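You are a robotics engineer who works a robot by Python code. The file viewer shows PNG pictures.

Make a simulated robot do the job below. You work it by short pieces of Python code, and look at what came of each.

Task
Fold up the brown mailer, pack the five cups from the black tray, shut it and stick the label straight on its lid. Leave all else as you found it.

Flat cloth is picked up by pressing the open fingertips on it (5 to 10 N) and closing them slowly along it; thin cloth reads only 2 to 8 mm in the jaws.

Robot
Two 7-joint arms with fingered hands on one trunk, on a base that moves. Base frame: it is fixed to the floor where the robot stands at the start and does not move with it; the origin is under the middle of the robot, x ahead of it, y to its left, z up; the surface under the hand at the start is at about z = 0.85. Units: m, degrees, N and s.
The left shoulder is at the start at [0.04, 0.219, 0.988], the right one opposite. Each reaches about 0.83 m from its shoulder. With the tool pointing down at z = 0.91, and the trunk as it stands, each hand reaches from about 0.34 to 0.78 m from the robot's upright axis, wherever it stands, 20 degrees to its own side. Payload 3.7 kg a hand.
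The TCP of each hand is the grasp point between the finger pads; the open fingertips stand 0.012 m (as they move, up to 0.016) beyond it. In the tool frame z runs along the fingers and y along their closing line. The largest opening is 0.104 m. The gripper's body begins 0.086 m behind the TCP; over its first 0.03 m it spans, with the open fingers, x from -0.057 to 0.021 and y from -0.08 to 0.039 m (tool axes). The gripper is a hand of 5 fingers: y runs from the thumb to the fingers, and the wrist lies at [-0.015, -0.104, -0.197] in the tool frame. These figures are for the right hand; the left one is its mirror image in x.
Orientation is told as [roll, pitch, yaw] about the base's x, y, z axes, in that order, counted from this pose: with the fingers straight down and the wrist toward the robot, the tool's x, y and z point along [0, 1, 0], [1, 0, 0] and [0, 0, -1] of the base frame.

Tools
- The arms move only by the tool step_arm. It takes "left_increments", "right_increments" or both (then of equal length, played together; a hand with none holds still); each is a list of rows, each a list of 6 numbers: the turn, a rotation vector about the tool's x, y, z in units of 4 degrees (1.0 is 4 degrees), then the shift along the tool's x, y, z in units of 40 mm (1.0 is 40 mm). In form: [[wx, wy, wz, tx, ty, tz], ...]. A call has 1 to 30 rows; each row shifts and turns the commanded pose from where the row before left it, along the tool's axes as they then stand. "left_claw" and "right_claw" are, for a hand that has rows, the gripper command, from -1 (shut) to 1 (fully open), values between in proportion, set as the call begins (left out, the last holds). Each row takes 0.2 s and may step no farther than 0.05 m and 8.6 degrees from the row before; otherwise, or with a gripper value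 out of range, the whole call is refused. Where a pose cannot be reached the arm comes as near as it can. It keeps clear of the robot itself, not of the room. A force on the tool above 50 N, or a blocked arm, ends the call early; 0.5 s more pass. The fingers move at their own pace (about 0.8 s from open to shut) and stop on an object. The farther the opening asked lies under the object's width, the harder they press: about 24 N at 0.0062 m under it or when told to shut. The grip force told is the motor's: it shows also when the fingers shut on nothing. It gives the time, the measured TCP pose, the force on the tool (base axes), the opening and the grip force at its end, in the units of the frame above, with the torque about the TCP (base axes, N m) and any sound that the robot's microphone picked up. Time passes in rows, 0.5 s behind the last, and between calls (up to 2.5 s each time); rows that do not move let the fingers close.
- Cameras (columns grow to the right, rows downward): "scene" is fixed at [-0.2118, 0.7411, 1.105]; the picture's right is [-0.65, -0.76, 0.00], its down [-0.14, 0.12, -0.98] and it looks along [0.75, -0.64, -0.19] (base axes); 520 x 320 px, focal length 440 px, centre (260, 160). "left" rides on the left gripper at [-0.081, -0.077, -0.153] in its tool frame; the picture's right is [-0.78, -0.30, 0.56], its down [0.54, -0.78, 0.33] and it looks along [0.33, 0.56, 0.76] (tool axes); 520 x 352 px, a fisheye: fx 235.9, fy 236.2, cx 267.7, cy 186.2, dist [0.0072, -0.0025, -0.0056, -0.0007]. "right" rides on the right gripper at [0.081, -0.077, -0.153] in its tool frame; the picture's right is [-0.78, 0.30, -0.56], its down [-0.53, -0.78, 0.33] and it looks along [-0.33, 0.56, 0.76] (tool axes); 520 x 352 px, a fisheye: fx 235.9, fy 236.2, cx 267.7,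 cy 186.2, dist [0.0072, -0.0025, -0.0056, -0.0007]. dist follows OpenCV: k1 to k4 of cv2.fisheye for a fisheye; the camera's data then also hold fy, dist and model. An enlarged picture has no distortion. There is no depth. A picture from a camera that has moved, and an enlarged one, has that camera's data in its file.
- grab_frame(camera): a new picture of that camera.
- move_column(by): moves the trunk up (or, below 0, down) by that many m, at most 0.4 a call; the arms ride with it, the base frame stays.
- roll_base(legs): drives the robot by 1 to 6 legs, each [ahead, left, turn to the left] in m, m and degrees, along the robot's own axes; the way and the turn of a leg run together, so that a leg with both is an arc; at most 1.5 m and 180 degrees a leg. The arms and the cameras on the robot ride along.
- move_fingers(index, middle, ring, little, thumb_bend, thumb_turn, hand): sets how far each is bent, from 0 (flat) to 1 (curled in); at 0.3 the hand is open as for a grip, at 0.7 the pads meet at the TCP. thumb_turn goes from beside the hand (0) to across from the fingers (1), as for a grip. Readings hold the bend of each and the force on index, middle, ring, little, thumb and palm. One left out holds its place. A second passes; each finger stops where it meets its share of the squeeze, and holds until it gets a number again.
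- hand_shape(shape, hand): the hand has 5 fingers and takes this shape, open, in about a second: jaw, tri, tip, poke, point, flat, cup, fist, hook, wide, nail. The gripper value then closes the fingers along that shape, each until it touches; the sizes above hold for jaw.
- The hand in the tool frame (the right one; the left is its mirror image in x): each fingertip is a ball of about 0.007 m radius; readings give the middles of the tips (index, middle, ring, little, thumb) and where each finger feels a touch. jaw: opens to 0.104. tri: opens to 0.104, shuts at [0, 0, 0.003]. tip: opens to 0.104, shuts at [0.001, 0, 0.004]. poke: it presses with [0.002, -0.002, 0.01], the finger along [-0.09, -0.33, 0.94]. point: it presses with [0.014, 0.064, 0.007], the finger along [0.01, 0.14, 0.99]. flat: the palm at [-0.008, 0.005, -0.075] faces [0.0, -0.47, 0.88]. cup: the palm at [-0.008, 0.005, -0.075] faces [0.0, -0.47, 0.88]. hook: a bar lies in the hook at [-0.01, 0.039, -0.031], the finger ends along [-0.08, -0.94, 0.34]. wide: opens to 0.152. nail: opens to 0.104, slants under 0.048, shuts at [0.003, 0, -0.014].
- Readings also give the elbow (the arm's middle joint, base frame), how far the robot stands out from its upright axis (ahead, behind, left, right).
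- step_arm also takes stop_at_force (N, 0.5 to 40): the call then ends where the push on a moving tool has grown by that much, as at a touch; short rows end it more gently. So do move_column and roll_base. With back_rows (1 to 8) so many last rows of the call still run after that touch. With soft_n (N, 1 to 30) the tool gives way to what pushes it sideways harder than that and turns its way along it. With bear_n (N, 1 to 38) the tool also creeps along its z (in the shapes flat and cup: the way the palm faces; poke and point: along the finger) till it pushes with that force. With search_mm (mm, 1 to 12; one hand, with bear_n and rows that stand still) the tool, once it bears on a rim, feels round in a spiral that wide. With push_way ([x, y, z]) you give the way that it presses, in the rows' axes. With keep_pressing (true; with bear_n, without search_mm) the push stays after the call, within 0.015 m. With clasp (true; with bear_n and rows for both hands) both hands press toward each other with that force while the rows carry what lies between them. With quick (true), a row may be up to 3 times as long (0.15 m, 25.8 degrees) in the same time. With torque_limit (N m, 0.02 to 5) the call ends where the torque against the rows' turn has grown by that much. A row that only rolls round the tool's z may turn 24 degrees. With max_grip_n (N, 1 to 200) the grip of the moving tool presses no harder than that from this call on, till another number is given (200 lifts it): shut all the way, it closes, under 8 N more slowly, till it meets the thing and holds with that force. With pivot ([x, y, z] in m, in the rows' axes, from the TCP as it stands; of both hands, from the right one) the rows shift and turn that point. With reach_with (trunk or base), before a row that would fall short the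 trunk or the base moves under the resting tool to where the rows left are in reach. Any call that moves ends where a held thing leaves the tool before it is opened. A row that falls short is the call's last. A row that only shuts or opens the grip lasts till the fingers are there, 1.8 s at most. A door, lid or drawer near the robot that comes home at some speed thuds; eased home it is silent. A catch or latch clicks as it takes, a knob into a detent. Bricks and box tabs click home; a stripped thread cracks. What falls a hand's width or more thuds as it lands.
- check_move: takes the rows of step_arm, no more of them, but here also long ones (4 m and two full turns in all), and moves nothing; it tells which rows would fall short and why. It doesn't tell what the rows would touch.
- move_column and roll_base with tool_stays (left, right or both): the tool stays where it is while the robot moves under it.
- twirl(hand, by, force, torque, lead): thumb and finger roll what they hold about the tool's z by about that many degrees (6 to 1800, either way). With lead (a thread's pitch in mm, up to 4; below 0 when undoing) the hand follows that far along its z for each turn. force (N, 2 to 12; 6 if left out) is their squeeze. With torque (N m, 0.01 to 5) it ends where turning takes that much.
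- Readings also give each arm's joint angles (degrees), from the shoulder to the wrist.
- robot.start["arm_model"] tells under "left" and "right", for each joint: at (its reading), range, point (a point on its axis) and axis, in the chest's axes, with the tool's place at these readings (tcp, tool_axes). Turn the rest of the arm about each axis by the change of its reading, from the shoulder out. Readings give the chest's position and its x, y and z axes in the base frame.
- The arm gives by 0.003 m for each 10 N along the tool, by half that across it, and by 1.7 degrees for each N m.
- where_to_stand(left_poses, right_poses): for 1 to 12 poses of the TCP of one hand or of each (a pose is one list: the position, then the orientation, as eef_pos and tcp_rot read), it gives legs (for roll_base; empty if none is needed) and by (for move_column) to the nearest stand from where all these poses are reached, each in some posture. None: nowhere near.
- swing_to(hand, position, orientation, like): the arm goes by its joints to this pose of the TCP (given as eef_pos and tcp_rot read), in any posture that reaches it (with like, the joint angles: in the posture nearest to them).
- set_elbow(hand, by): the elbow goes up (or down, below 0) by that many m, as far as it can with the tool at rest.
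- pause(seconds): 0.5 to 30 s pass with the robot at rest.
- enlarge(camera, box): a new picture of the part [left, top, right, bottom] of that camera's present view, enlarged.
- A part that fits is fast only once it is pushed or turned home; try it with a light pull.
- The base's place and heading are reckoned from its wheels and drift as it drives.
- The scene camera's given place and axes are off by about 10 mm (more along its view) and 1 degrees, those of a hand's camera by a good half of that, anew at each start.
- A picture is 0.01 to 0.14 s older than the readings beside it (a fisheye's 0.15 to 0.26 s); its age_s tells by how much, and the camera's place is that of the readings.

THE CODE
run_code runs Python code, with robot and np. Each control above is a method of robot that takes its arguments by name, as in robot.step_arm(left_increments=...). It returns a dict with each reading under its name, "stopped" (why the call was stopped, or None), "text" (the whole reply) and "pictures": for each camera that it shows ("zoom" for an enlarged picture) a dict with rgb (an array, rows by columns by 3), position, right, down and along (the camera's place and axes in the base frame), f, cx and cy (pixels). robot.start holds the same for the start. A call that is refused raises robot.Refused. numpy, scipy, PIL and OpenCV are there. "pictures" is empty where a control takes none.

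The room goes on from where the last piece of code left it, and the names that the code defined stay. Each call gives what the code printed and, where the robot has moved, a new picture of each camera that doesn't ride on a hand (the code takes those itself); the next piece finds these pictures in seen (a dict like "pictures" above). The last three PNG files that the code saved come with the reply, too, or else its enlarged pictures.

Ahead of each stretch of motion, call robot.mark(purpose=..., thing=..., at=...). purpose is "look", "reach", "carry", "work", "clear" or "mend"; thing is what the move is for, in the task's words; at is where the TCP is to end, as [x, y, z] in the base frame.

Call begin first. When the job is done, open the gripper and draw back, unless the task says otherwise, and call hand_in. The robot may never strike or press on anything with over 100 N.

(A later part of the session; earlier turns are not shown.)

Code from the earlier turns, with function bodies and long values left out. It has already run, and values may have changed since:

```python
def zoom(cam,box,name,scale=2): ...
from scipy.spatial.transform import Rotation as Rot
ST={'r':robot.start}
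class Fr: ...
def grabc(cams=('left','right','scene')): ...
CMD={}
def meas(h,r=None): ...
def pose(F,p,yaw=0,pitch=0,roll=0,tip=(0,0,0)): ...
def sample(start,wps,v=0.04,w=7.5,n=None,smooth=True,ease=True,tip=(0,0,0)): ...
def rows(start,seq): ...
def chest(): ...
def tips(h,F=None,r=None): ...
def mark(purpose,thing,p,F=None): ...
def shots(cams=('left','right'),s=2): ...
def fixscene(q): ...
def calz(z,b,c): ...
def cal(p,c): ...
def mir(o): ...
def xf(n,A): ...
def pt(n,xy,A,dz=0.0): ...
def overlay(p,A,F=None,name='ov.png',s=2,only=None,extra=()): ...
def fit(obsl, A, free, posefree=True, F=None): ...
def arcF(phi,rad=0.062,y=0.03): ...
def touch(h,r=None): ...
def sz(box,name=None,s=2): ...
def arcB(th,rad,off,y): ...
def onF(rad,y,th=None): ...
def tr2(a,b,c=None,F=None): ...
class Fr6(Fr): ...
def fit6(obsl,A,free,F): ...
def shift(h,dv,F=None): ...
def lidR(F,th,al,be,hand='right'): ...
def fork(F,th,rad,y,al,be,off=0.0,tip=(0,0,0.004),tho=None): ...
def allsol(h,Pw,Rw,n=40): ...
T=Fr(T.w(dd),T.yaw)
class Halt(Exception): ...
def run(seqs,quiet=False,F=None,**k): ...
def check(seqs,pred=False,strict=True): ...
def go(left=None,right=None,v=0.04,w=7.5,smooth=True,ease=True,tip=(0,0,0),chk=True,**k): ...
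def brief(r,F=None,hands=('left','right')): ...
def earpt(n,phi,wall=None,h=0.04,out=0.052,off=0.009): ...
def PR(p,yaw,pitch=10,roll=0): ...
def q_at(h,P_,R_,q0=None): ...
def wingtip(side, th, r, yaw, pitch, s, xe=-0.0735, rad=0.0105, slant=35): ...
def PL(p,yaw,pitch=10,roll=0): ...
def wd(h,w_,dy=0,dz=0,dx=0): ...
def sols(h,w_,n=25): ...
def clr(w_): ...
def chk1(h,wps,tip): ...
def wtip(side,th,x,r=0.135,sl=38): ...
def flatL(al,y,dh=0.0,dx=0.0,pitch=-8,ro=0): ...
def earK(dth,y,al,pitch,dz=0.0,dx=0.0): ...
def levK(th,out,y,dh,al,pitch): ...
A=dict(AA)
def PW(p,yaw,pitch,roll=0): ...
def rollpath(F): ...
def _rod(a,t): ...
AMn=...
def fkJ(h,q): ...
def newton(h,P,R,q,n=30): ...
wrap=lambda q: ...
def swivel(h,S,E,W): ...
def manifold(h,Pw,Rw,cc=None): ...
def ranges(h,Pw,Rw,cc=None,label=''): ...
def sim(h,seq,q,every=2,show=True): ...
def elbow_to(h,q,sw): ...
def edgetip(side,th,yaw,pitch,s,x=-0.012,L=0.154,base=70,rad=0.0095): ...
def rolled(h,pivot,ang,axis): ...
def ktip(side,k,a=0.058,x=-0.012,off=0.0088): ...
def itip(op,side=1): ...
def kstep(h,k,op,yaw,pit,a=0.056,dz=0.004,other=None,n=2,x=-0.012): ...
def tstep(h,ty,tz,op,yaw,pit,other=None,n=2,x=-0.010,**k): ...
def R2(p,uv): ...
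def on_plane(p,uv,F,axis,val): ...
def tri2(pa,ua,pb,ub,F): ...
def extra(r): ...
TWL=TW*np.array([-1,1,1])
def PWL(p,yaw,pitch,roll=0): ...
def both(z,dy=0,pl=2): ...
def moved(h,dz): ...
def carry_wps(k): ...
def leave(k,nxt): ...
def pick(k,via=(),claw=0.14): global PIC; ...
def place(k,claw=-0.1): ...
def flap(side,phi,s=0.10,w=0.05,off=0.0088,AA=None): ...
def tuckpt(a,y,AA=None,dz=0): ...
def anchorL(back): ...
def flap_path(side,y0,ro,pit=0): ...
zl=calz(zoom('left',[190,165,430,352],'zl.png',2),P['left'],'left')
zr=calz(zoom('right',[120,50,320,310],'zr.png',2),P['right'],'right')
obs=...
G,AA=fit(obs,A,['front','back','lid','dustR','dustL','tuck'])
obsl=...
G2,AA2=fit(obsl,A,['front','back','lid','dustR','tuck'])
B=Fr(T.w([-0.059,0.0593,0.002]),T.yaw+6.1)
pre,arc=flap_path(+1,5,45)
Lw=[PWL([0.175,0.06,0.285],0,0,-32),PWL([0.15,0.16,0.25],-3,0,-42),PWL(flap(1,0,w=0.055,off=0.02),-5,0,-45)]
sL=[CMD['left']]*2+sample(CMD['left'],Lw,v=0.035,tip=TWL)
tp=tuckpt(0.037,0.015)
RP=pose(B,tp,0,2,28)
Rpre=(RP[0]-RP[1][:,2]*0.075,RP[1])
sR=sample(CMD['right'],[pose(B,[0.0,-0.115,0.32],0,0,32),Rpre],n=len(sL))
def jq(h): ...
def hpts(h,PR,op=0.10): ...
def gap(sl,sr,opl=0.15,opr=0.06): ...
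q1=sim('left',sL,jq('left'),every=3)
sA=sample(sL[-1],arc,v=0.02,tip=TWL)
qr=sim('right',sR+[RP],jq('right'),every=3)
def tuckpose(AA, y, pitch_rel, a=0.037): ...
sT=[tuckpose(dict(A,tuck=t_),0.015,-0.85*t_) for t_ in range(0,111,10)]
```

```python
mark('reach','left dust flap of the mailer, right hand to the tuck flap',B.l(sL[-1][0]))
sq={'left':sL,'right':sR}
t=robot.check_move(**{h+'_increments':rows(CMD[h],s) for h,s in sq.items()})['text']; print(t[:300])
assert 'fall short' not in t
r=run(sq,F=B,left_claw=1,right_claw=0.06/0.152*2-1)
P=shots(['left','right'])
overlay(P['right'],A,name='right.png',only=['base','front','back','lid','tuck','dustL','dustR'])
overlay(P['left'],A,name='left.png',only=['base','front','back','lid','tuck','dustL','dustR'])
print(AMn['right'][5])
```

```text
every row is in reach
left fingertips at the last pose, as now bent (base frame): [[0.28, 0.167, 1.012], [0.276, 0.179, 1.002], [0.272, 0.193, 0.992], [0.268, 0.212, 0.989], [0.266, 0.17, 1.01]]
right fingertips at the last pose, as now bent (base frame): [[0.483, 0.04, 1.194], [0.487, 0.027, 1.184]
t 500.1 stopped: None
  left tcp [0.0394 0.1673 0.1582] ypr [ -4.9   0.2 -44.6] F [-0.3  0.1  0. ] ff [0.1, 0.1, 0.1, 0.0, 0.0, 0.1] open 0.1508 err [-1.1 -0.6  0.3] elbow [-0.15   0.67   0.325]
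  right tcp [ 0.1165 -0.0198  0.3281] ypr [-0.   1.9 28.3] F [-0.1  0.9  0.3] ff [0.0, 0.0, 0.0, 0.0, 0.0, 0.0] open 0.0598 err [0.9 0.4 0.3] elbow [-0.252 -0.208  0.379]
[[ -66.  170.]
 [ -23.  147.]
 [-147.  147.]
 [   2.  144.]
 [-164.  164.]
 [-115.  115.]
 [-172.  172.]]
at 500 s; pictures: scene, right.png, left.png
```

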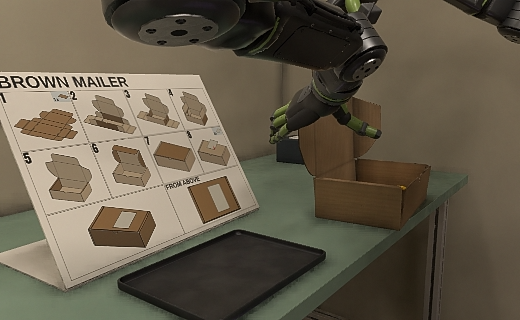

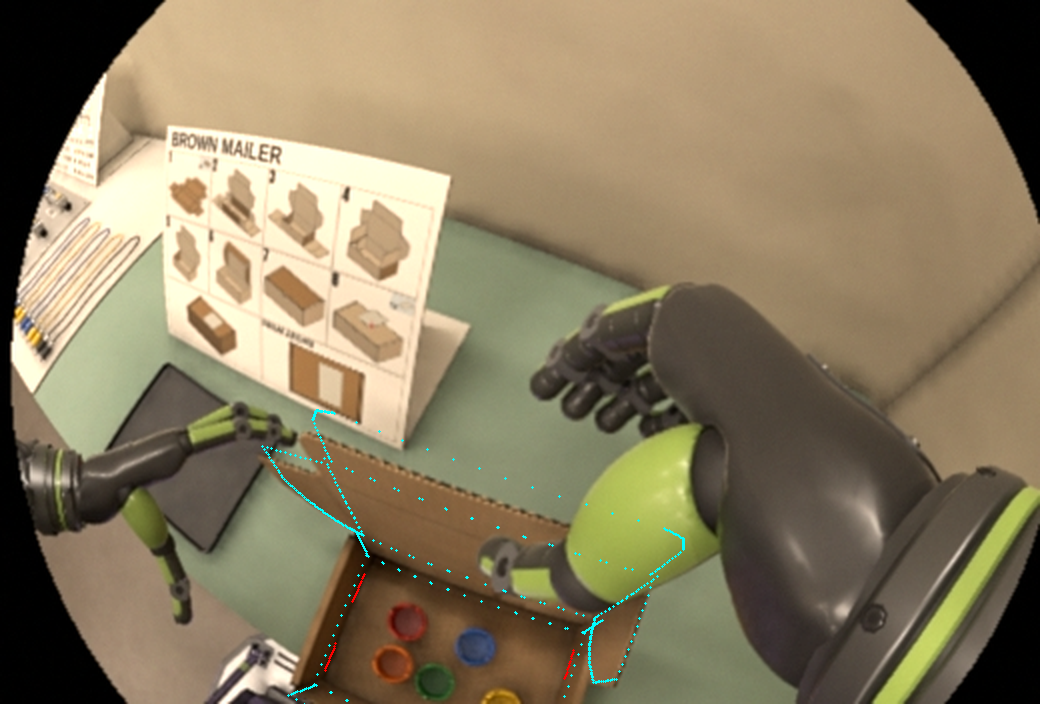

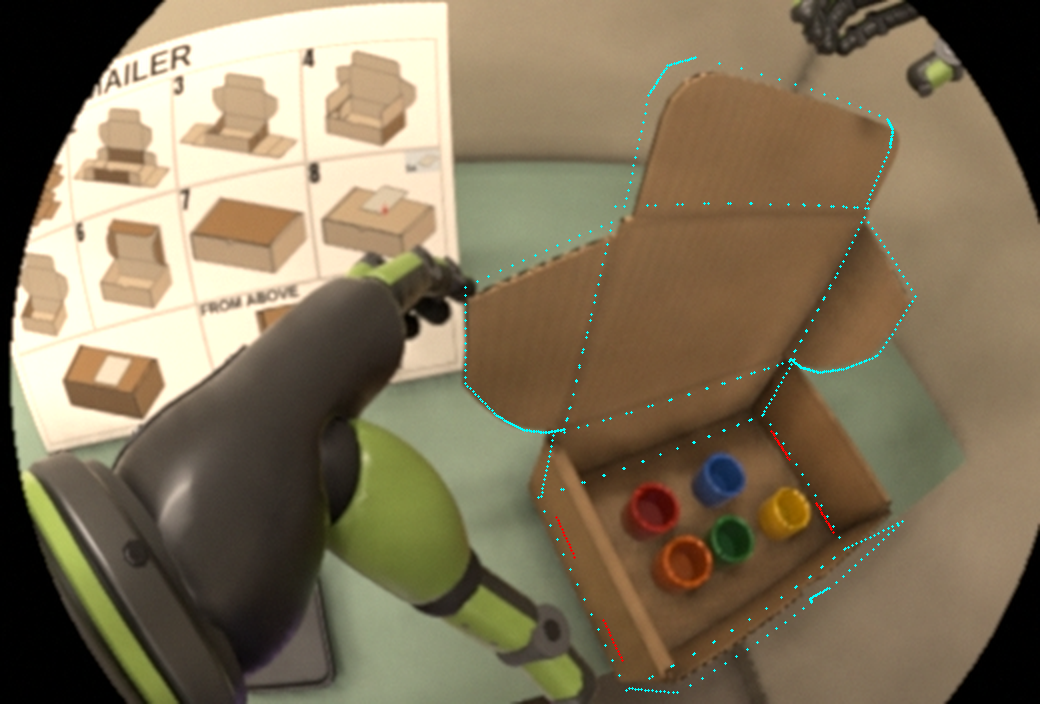

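```python
P=grabc(['left','right'])
zl=calz(zoom('left',[220,25,475,350],'zl.png',2),P['left'],'left')
zr=calz(zoom('right',[115,170,345,350],'zr.png',2),P['right'],'right')
```

```text
at 500 s; pictures: zl.png, zr.png
```

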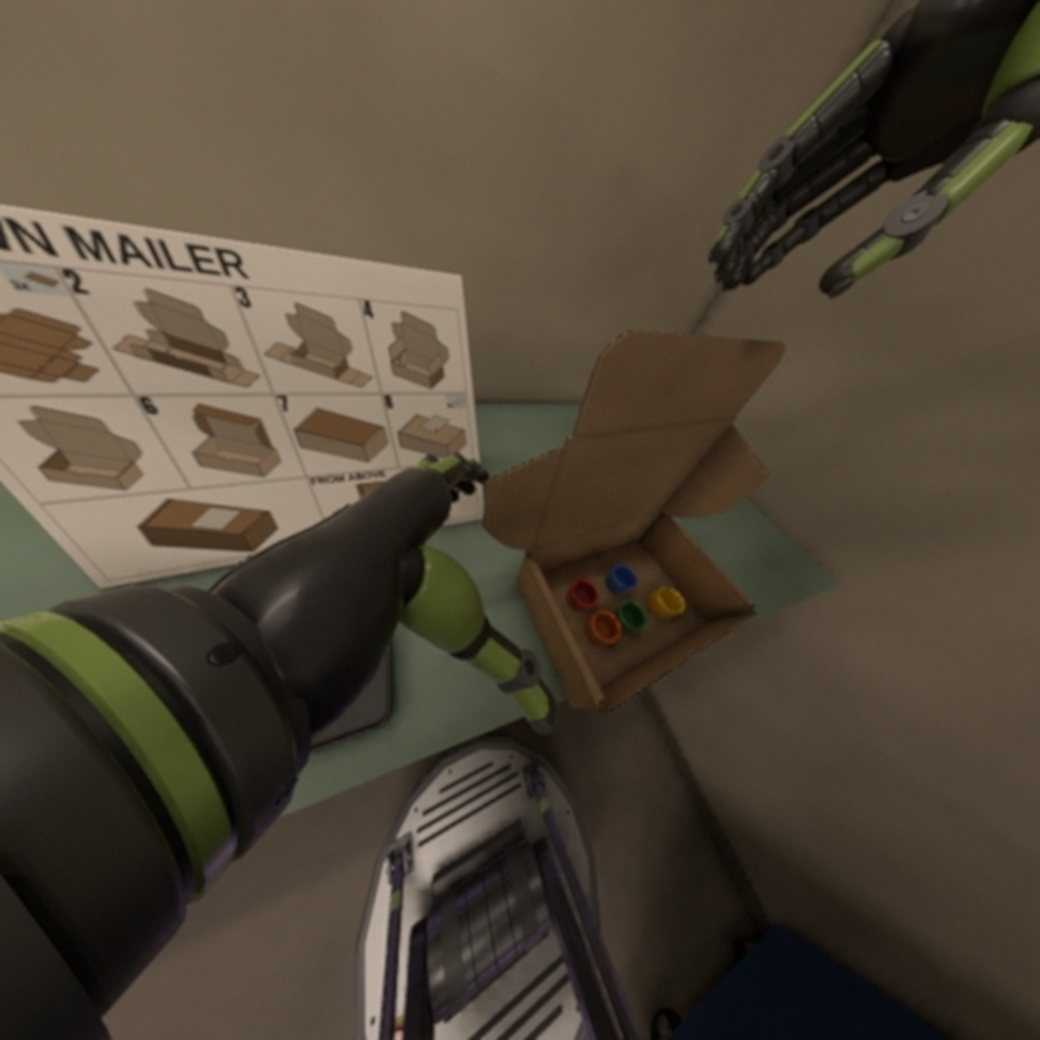

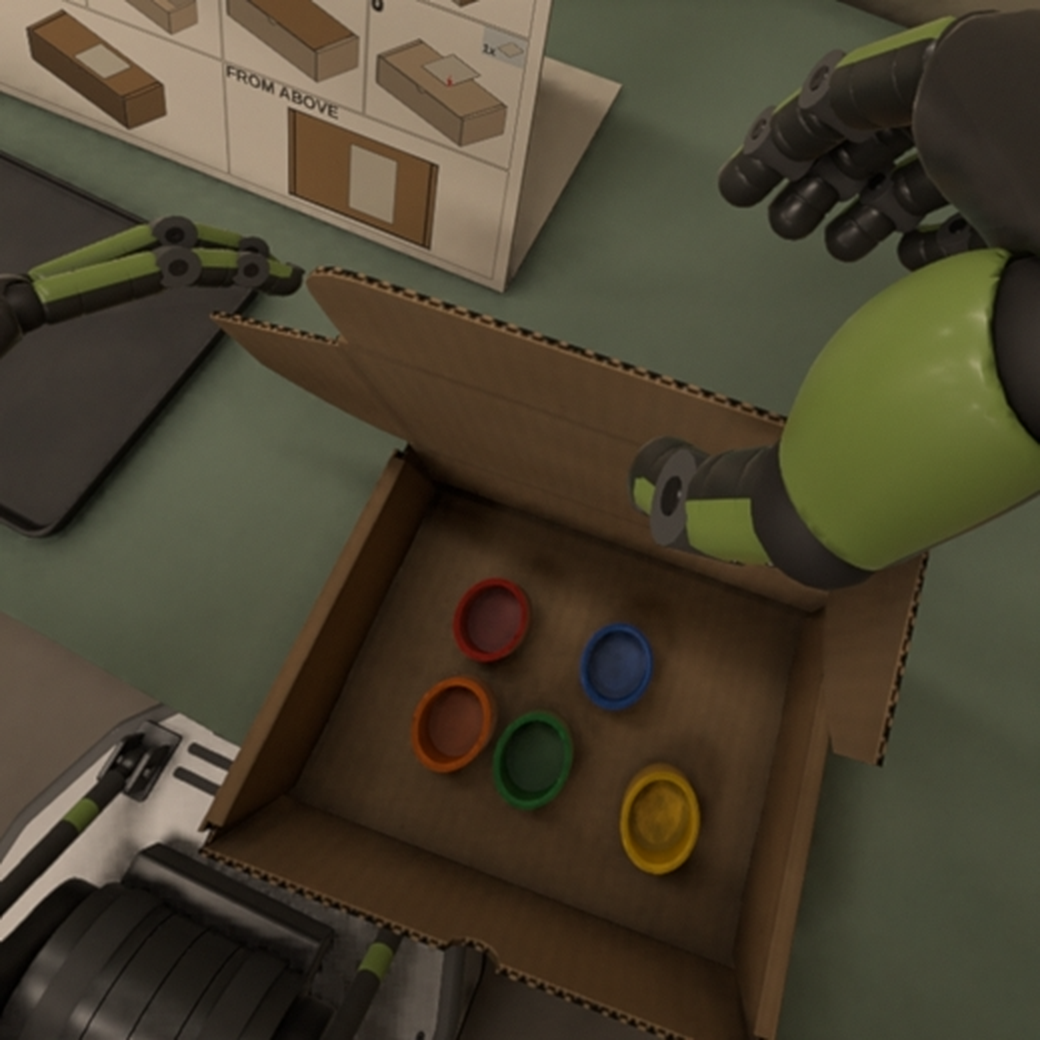

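```python
obs=[(zr,(203,848),'front',(-0.151,0.1187),0),(zr,(396,451),'outL',(0.0785,0.1955),0),(zr,(213,316),'dustL',(0.273,0.1755),0),(zr,(340,340),'lid',(0.3025,0.111),0),(zr,(879,764),'dustR',(0.273,-0.1755),0),(zr,(832,752),'dustR',(0.217,-0.1755),0),
(zr,(441,489),'base',(0.0757,0.1126),0.0016),(zr,(292,797),'base',(-0.0757,0.1126),0.0016),(zr,(733,968),'base',(-0.0757,-0.1126),0.0016),(zr,(335,271),'tuck',(0.3705,0.087),0),(zr,(824,609),'lid',(0.1505,-0.110),0.0016)]
G,AA=fit(obs,A,['front','back','lid','dustR','dustL','tuck'])
overlay(zr,AA,F=G,name='ov.png',only=['base','front','back','lid','tuck','dustL','dustR'])
print(tuckpt(0.037,0.015,AA), B.l(G.w(tuckpt(0.037,0.015,AA))))
zl=calz(zoom('left',[270,100,420,300],'zl.png',2),P['left'],'left')
overlay(zl,AA,F=G,name='ov2.png',only=['base','front','back','lid','tuck','dustL','dustR'])
```

```text
origin in T [-0.0511  0.0584  0.002 ] yaw in T 7.44 {'front': 87.2, 'back': 91.1, 'lid': -7.6, 'dustR': 93.4, 'dustL': -1.7, 'tuck': 4.5} res [0.3 0.5 2.1 1.9 0.9 2.7 2.5 2.5 0.6 2.4 1.8]
[0.0944 0.015  0.2631] [0.1018 0.0154 0.2631]
at 500 s; pictures: ov.png, zl.png, ov2.png
```

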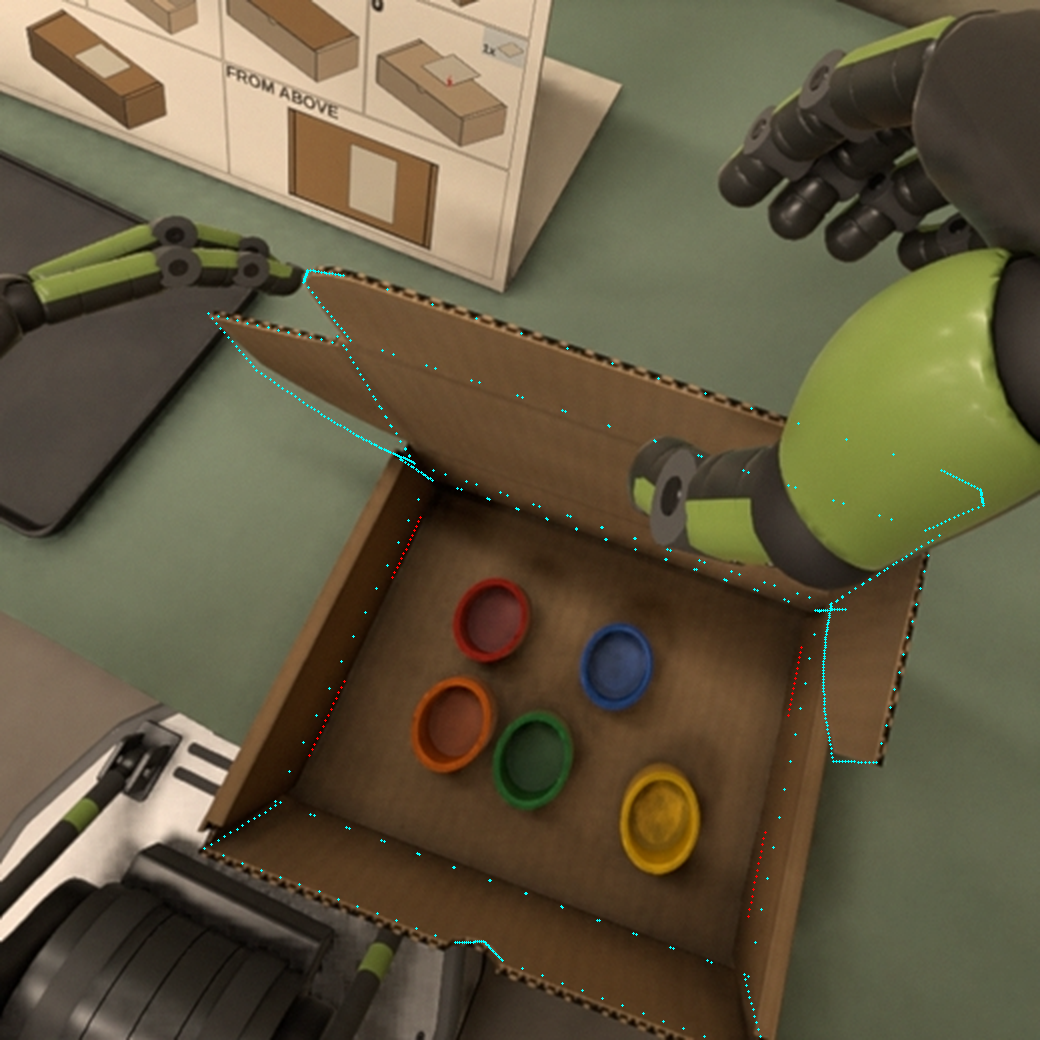

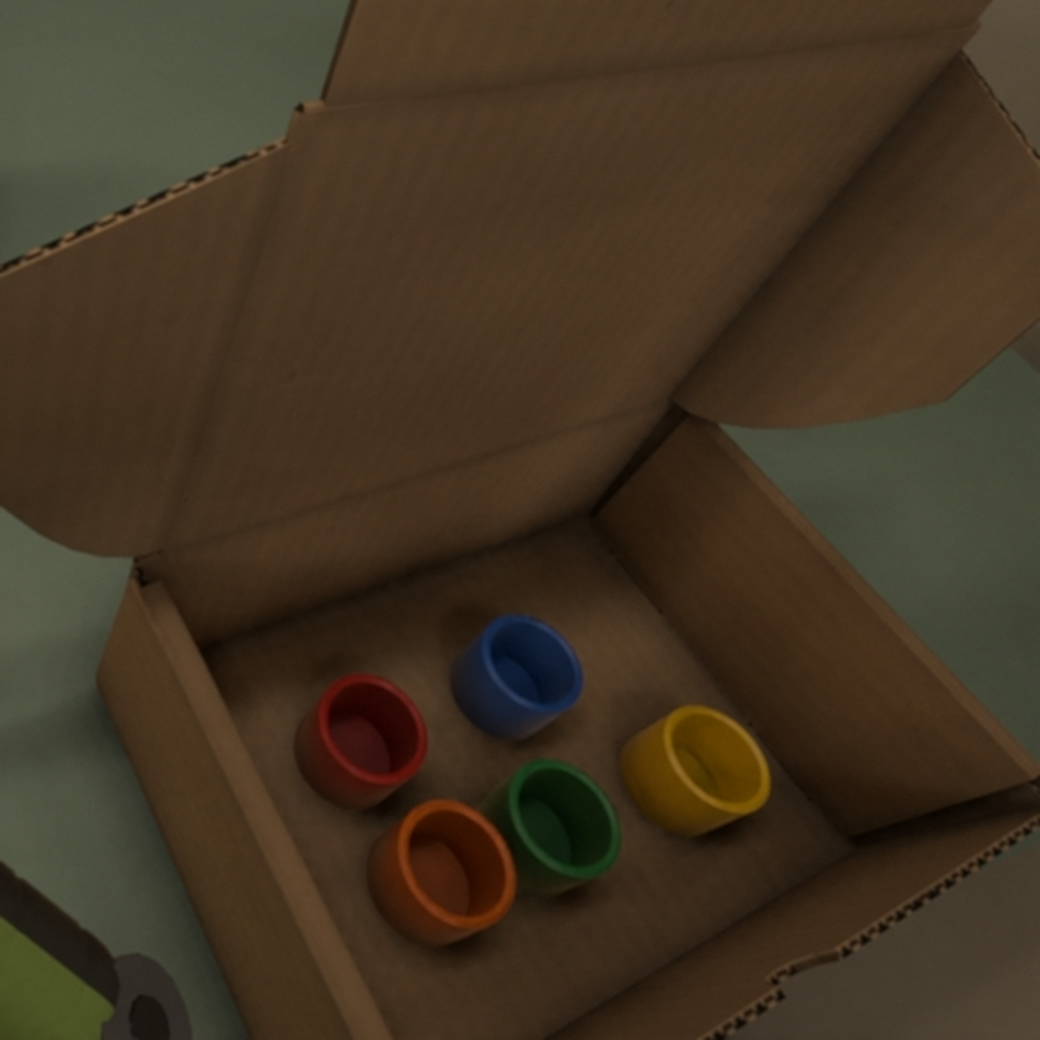

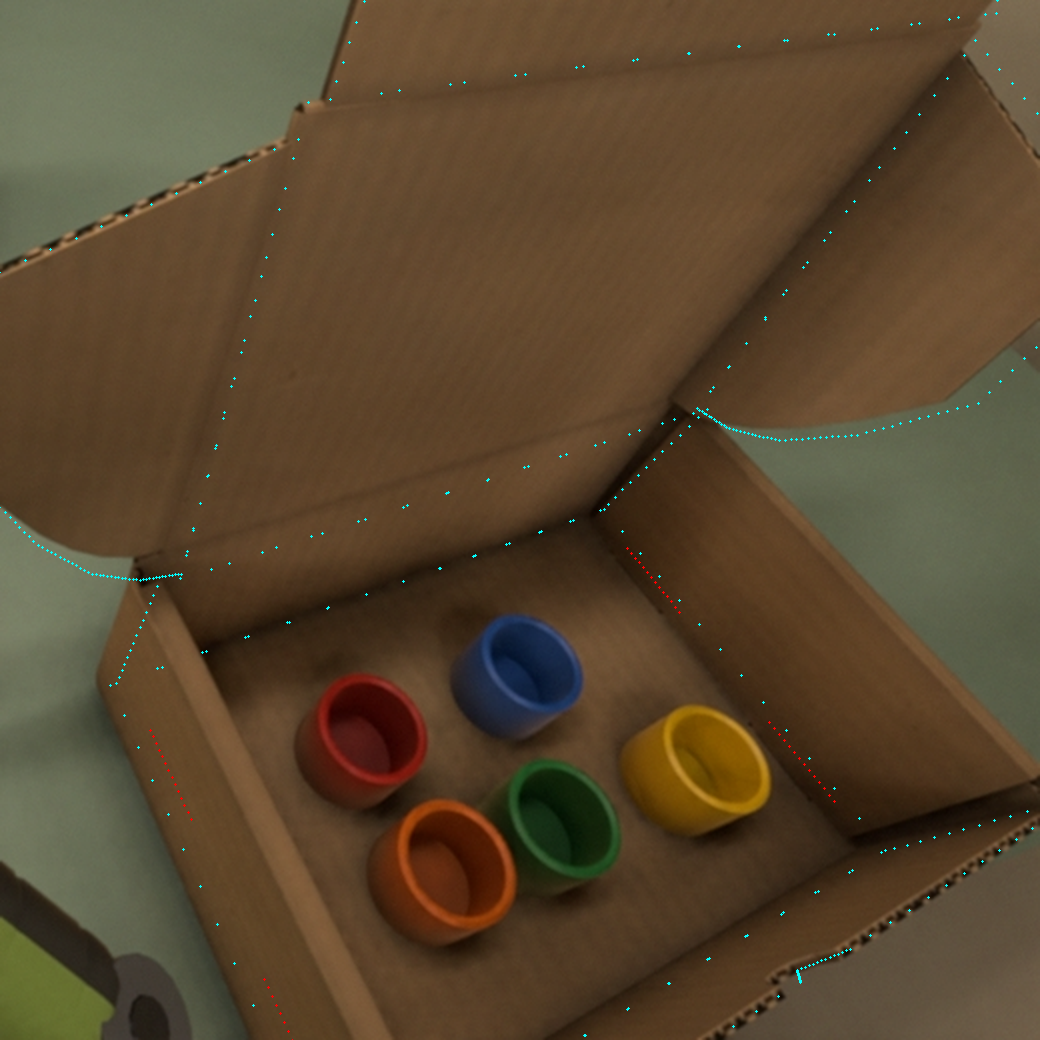

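```python
B=Fr(T.w([-0.052,0.060,0.002]),T.yaw+7.3)
A.update(front=87,back=86.5,lid=-1.8,dustR=92.5,dustL=0,tuck=1.5)
tp=tuckpt(0.038,0.012); print(tp)
RP=pose(B,tp+[0.002,0,0],0,2,28)
mark('reach','tuck flap of the mailer',tp)
r=go(right=[RP],left=[PWL(flap(1,0,off=0.016),-5,0,-45)],v=0.025,F=B,quiet=True,right_claw=0.045/0.152*2-1)
sq={'right':[RP]*3+[shift('right',[0,0,-0.005],B)]*2}
r=run(sq,F=B,right_claw=-1,max_grip_n=200)
print(tips('right'))
P=shots(['left'])
overlay(P['left'],A,name='left.png',only=['base','front','back','lid','tuck','dustL','dustR'])
```

```text
[0.0982 0.012  0.2642]
t 504.1 stopped: None
  left tcp [0.0267 0.1636 0.1616] ypr [ -5.2  -0.1 -44.9] F [0.4 0.3 0.8] ff [0.7, 0.0, 0.0, 0.0, 0.0, 0.0] open 0.1512 err [0.9 0.7 1.4] elbow [-0.149  0.663  0.319]
  right tcp [0.1006 0.0126 0.2632] ypr [-0.2  1.6 28.4] F [ 0.8 -1.3  5.5] ff [13.2, 6.9, 4.4, 1.1, 26.1, 0.0] open 0.0 err [0.4 0.6 4. ] elbow [-0.255 -0.216  0.358]
[[ 0.1048  0.0229  0.2652]
 [ 0.1036  0.0056  0.2546]
 [ 0.1025 -0.012   0.2493]
 [ 0.102  -0.0311  0.2543]
 [ 0.0923  0.0163  0.2616]]
at 504 s; pictures: scene, left.png
```

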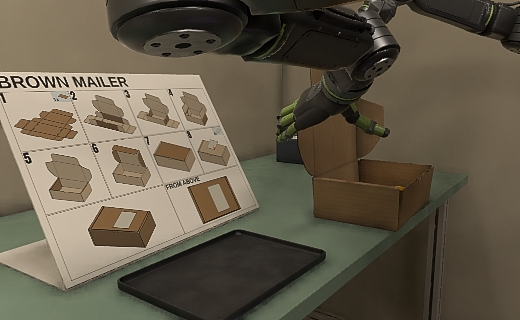

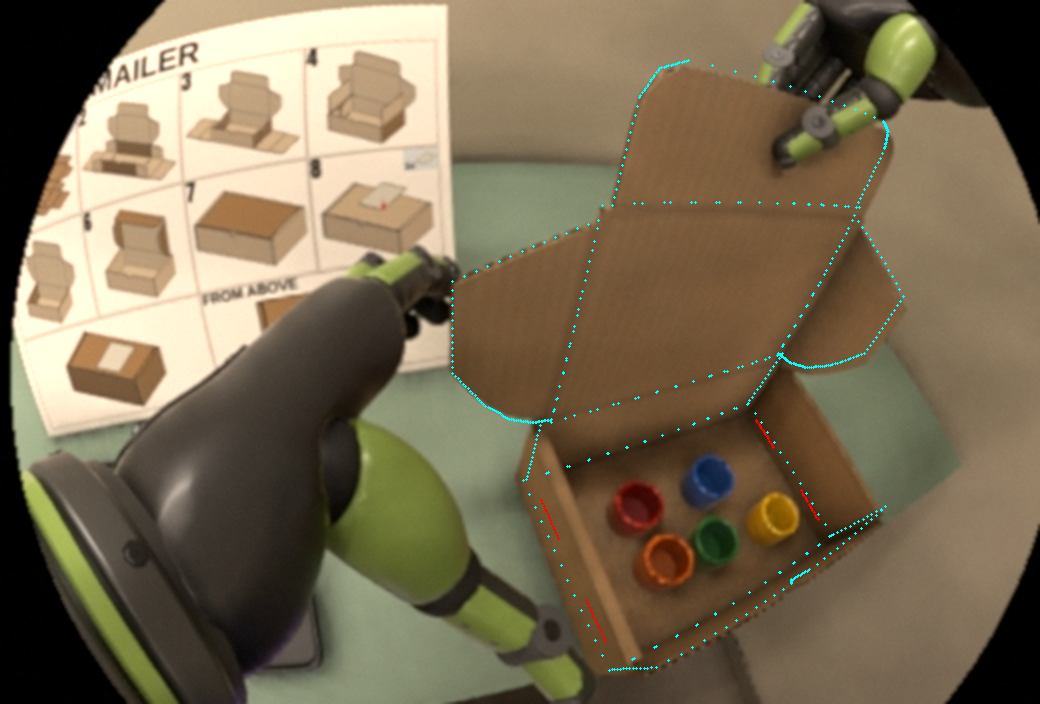

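```python
print(touch('left'))
pre,arc=flap_path(+1,5,45)
mark('work','left dust flap of the mailer',B.l(arc[-1][0]))
sL=sample(CMD['left'],arc[:3]+[PWL(flap(1,62),-10,0,-45)],v=0.012,tip=TWL)
sR=[shift('right',[0,0,-0.002],B)]*len(sL)
r=run({'left':sL,'right':sR},F=B)
print(touch('left'))
P=grabc(['left'])
zl=calz(zoom('left',[215,90,455,350],'zl.png',2),P['left'],'left')
overlay(zl,dict(A,dustL=62),name='ov.png',only=['base','front','back','lid','tuck','dustL','dustR'])
```

```text
[[0.0987, 0.1714, 0.1917], None, None, None, None]
t 505.8 stopped: None
  left tcp [-0.0293  0.1526  0.1657] ypr [ -9.5   0.  -44.7] F [2.2 0.9 0.3] ff [1.8, 0.0, 0.0, 0.0, 0.0, 0.1] open 0.1513 err [0.3 1.4 0.3] elbow [-0.144  0.652  0.317]
  right tcp [0.0998 0.0122 0.2624] ypr [-0.2  1.6 28.5] F [-2.  -2.9  7.6] ff [14.9, 6.7, 4.1, 0.4, 27.9, 0.1] open 0.0 err [-0.4  0.2  5.2] elbow [-0.255 -0.216  0.358]
[[0.0513, 0.1392, 0.1805], None, None, None, None]
at 506 s; pictures: scene, zl.png, ov.png
```

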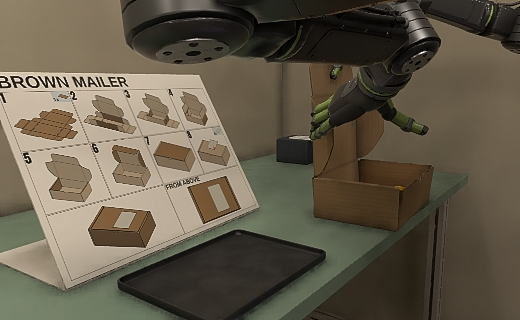

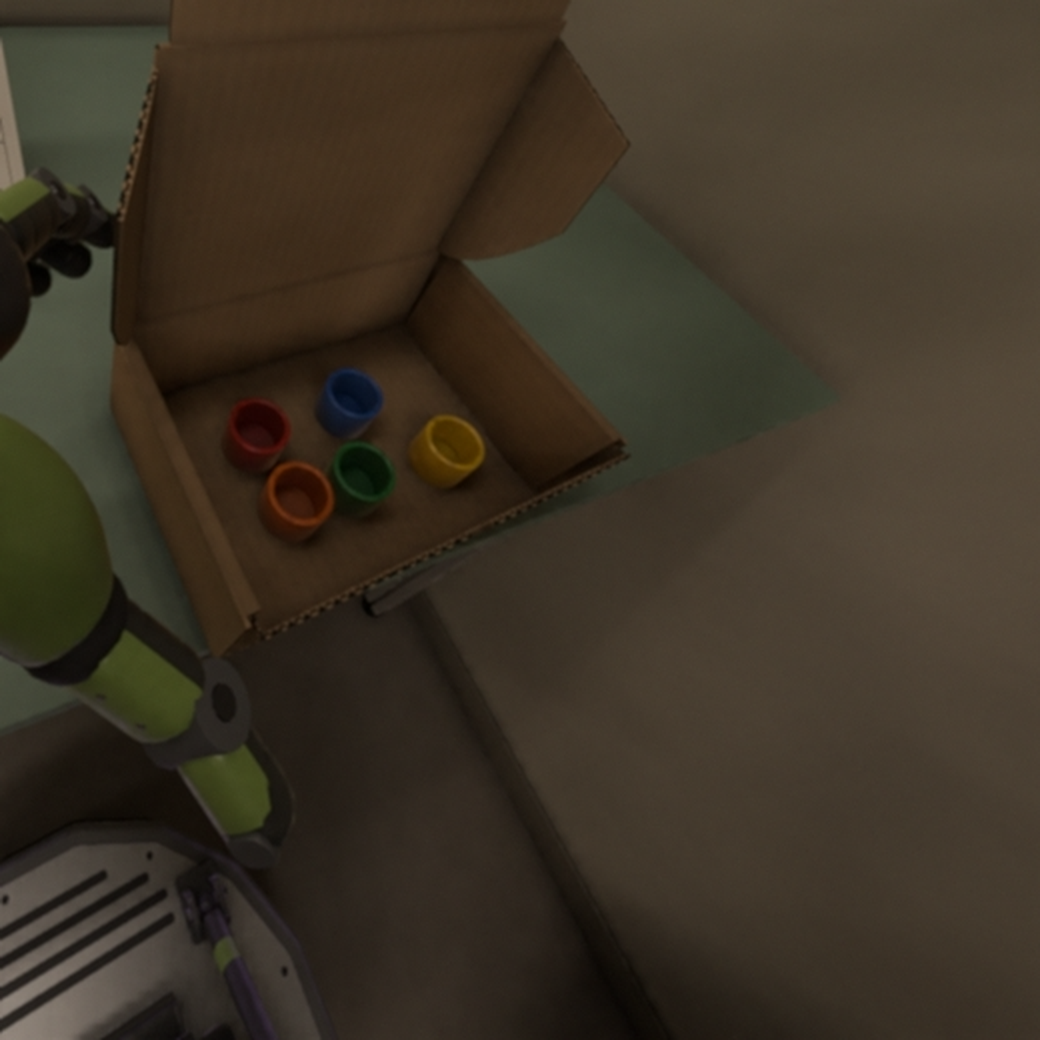

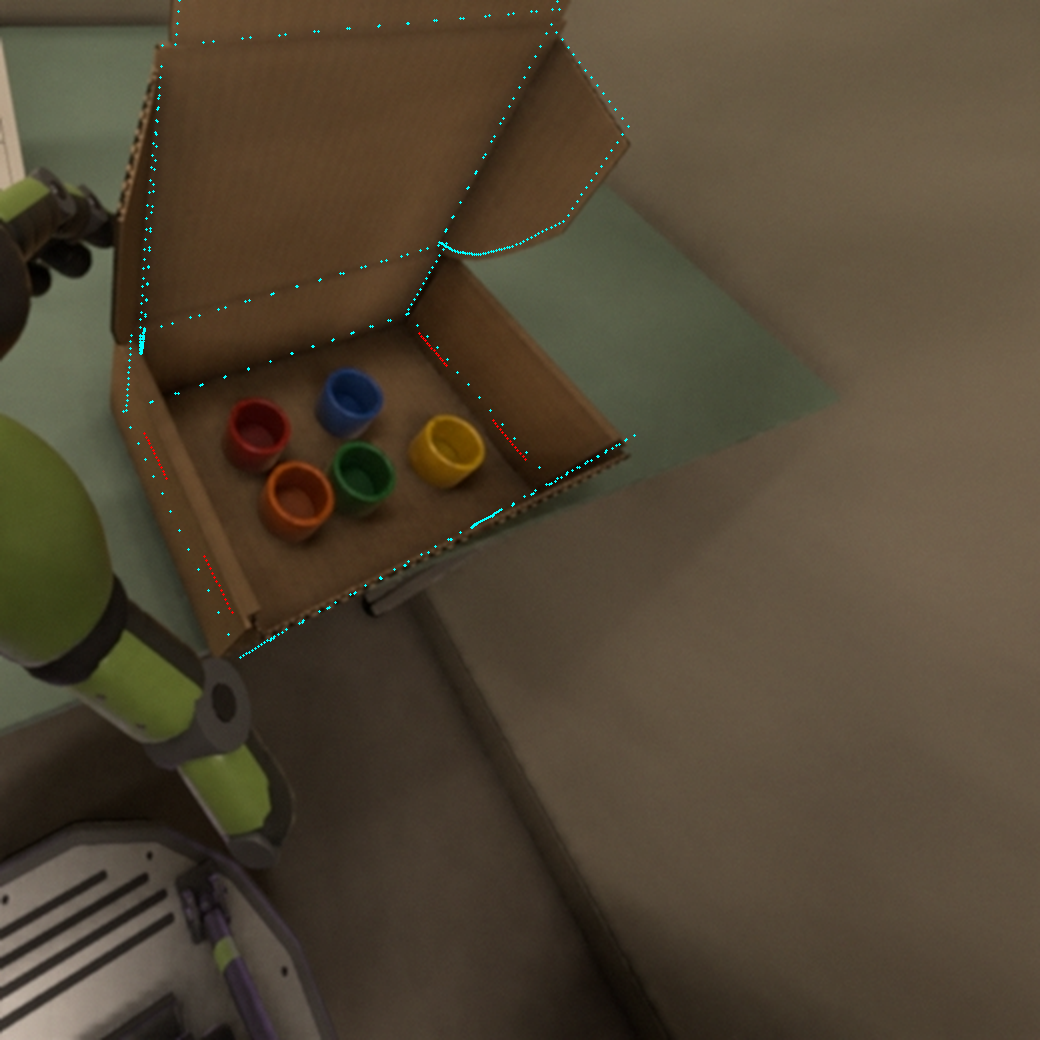

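```python
obs=[(zl,(628,455),'front',(-0.151,-0.1187),0),(zl,(265,637),'front',(-0.151,0.1187),0),(zl,(158,46),'lid',(0.3025,0.111),0),(zl,(566,22),'lid',(0.3025,-0.111),0),(zl,(629,144),'dustR',(0.273,-0.1755),0),(zl,(566,231),'dustR',(0.217,-0.1755),0),
(zl,(404,321),'base',(0.0757,-0.1126),0.0016),(zl,(111,405),'base',(0.0785,0.1228),-0.0016),(zl,(121,218),'dustL',(0.273,0.1755),0),(zl,(118,340),'dustL',(0.217,0.1755),0)]
G,AA=fit(obs,dict(A,dustL=62),['front','back','lid','dustR','dustL'])
overlay(zl,AA,F=G,name='ov.png',only=['base','front','back','lid','tuck','dustL','dustR'])
print(G.l(B.w(tuckpt(0.038,0.012))),tuckpt(0.038,0.012,AA))
print(tips('left',G)[0], flap(1,AA['dustL'],AA=AA))
```

```text
origin in T [-0.052   0.0666  0.002 ] yaw in T 4.97 {'front': 83.9, 'back': 91.2, 'lid': -6.5, 'dustR': 95.6, 'dustL': 59.3} res [2.9 0.8 0.8 2.  1.9 2.5 1.9 0.9 0.3 1.5]
[0.0971 0.0094 0.2642] [0.0922 0.012  0.2644]
[0.0467 0.1405 0.1805] [0.0466 0.1441 0.1782]
at 506 s; pictures: ov.png
```

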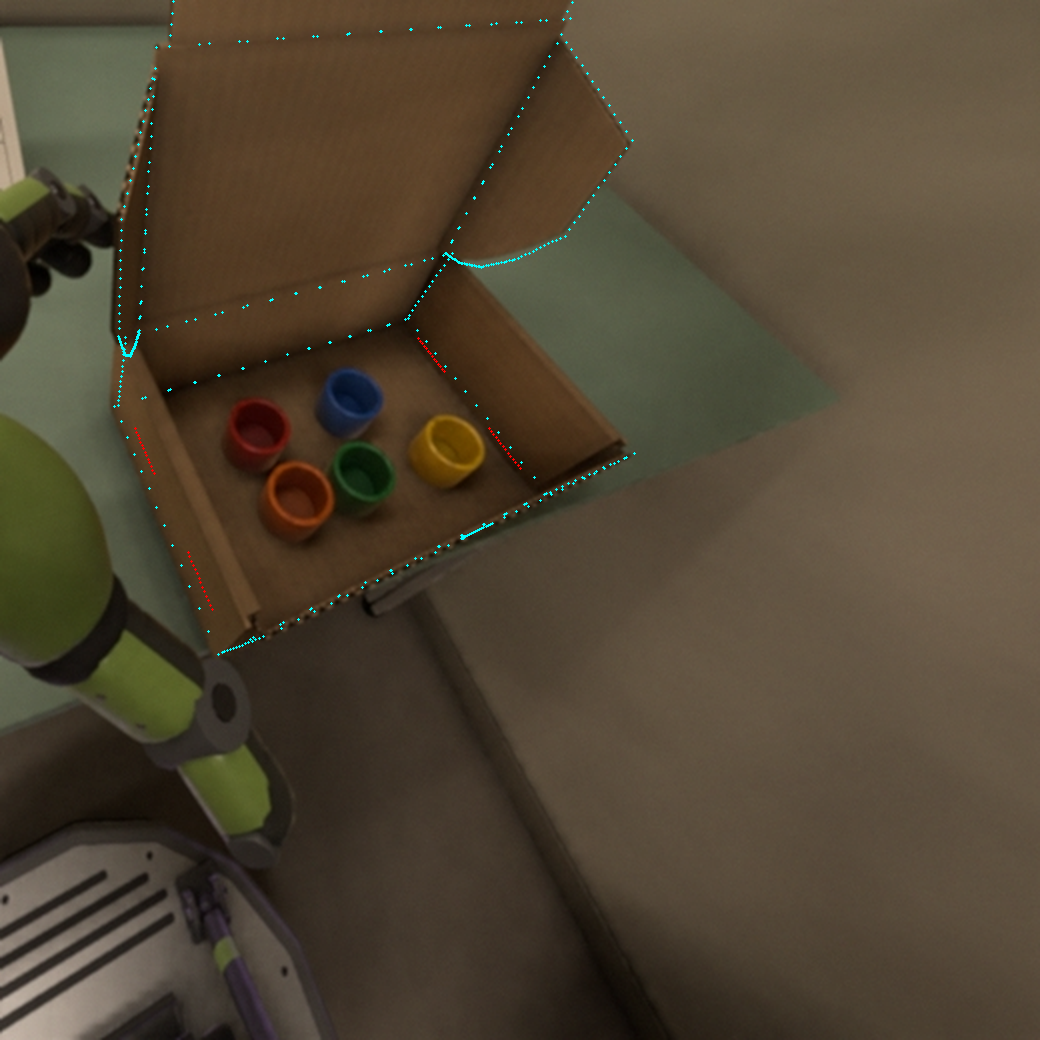

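```python
B=Fr(T.w([-0.0515,0.0645,0.002]),T.yaw+5.3)
A.update(front=85,back=88,lid=-2.6,dustR=93,dustL=60,tuck=1.0)
print(tuckpt(0.038,0.012),B.l(meas('right')[0]))
pre,arc=flap_path(+1,5,45)
sL=sample(CMD['left'],arc[3:],v=0.015,tip=TWL)
q=sim('left',sL,jq('left'),every=4)
r=run({'left':sL},F=B)
print(touch('left'))
P=grabc(['left'])
zl=calz(zoom('left',[170,70,420,350],'zl.png',2),P['left'],'left')
overlay(zl,dict(A,dustL=172),name='ov.png',only=['base','front','back','lid','tuck','dustL','dustR'])
```

```text
[0.0943 0.012  0.2645] [0.0984 0.0113 0.2624]
0 [ 80.  27. -98. 132.  24. -58. 129.] elb [-0.148  0.655  0.319] wr [-0.191  0.365  0.296] sw -88  
4 [ 78.  15. -97. 126.  23. -67. 133.] elb [-0.125  0.592  0.308] wr [-0.196  0.307  0.296] sw -85  
8 [ 77.   6. -95. 116.  22. -72. 137.] elb [-0.118  0.547  0.301] wr [-0.183  0.261  0.294] sw -83  
t 508.1 stopped: None
  left tcp [-0.0098  0.0582  0.1644] ypr [ -0.1   0.5 -44.6] F [-2.5 -0.1  0.9] ff [1.5, 0.0, 0.1, 0.1, 0.0, 0.0] open 0.1509 err [-1.   0.8  1.3] elbow [-0.115  0.547  0.304]
  right tcp [0.1007 0.011  0.2625] ypr [ 1.9  1.5 28.6] F [ 1.9 -0.4  7.7] ff [10.3, 8.8, 4.2, 1.5, 23.9, 0.0] open 0.0 err [ 1.9 -0.   5.3] elbow [-0.256 -0.211  0.352]
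[[0.0785, 0.0562, 0.1785], None, None, None, None]
at 508 s; pictures: scene, zl.png, ov.png
```

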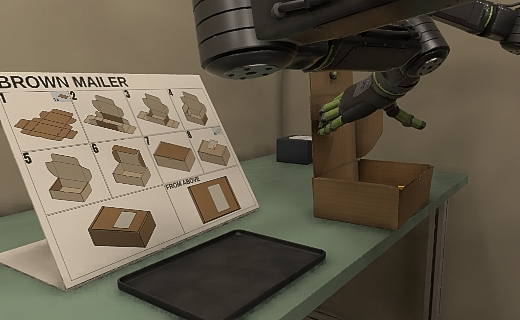

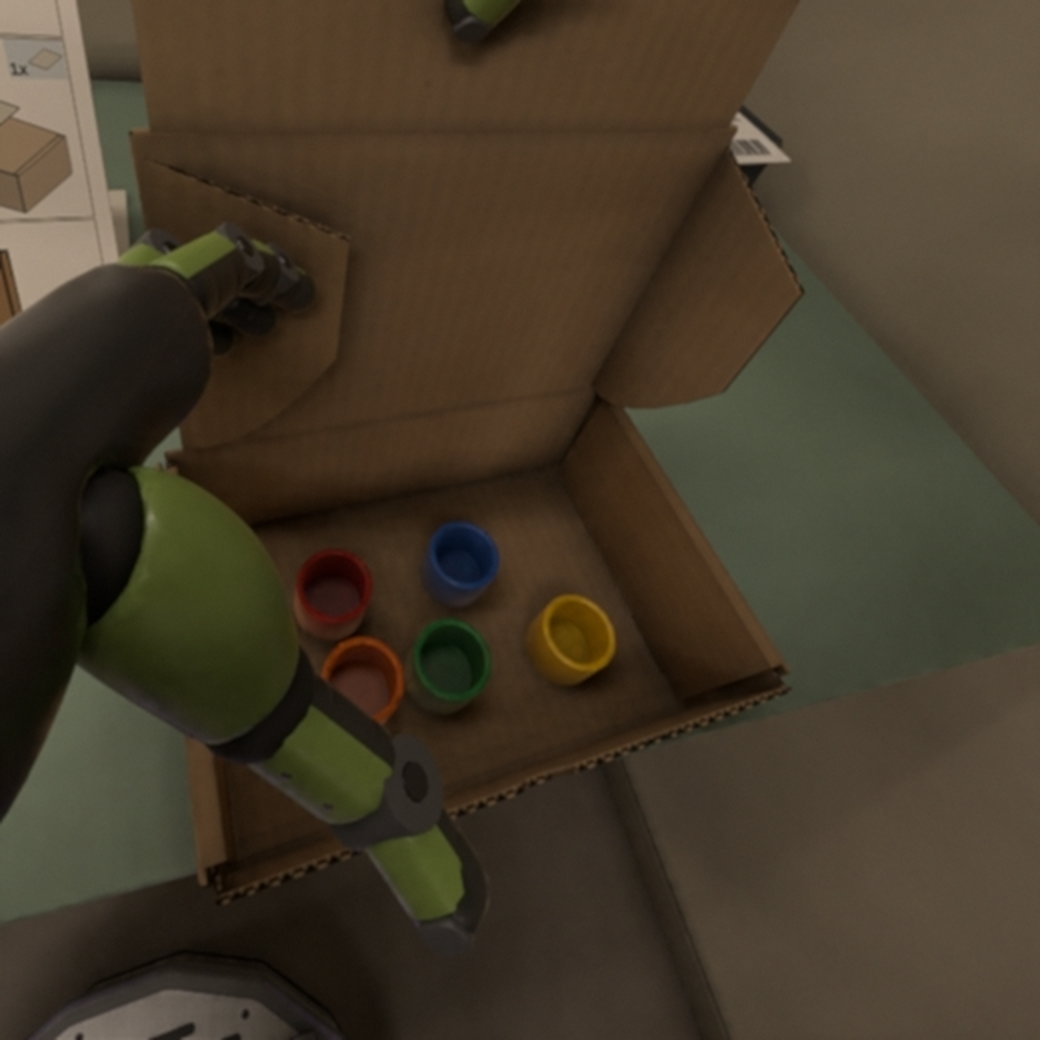

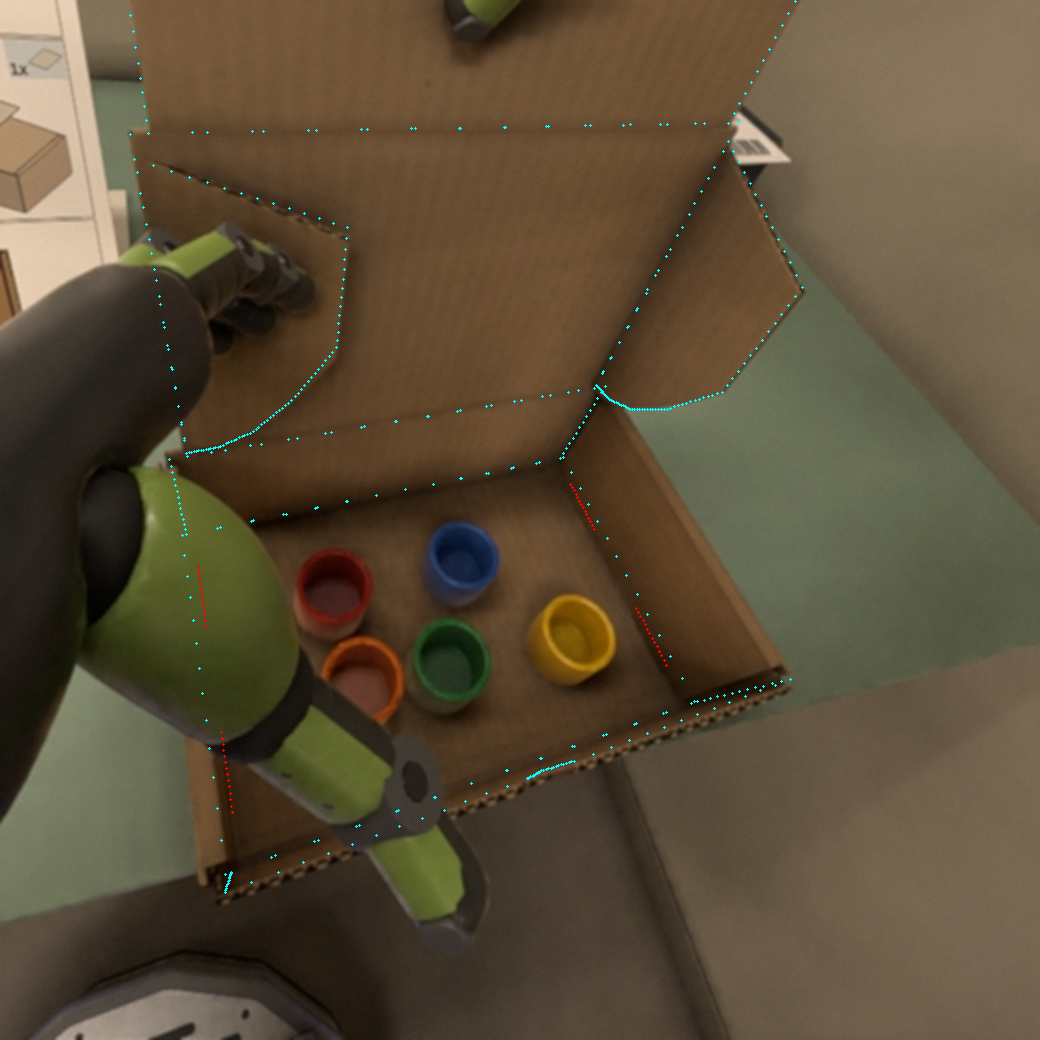

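```python
p1=shift('left',[0.0055,0,0],B)
sL=[p1]*3
sL+=sample(p1,[PWL(flap(1,140,off=0.012),-3,0,-45),PWL(flap(1,100,off=0.016),-8,0,-45),PWL([0.04,0.155,0.165],-12,0,-45)],v=0.025,tip=TWL)
r=run({'left':sL},F=B)
P=grabc(['left'])
zl=calz(zoom('left',[215,90,455,350],'zl.png',2),P['left'],'left')
A['dustL']=92
overlay(zl,A,name='ov.png',only=['base','front','back','lid','tuck','dustL','dustR'])
```

```text
t 511.3 stopped: None
  left tcp [-0.0394  0.1664  0.1553] ypr [-11.5   0.1 -44.6] F [-0.1 -0.5  0.9] ff [0.0, 0.0, 0.0, 0.0, 0.0, 0.0] open 0.1515 err [ 0.9 -0.3  3.2] elbow [-0.16   0.676  0.317]
  right tcp [0.0992 0.0132 0.2638] ypr [ 1.9  1.5 28.6] F [0.8 1.4 9.5] ff [10.0, 9.7, 4.6, 0.7, 24.6, 0.0] open 0.0 err [0.3 2.2 6.6] elbow [-0.255 -0.215  0.355]
at 511 s; pictures: scene, zl.png, ov.png
```

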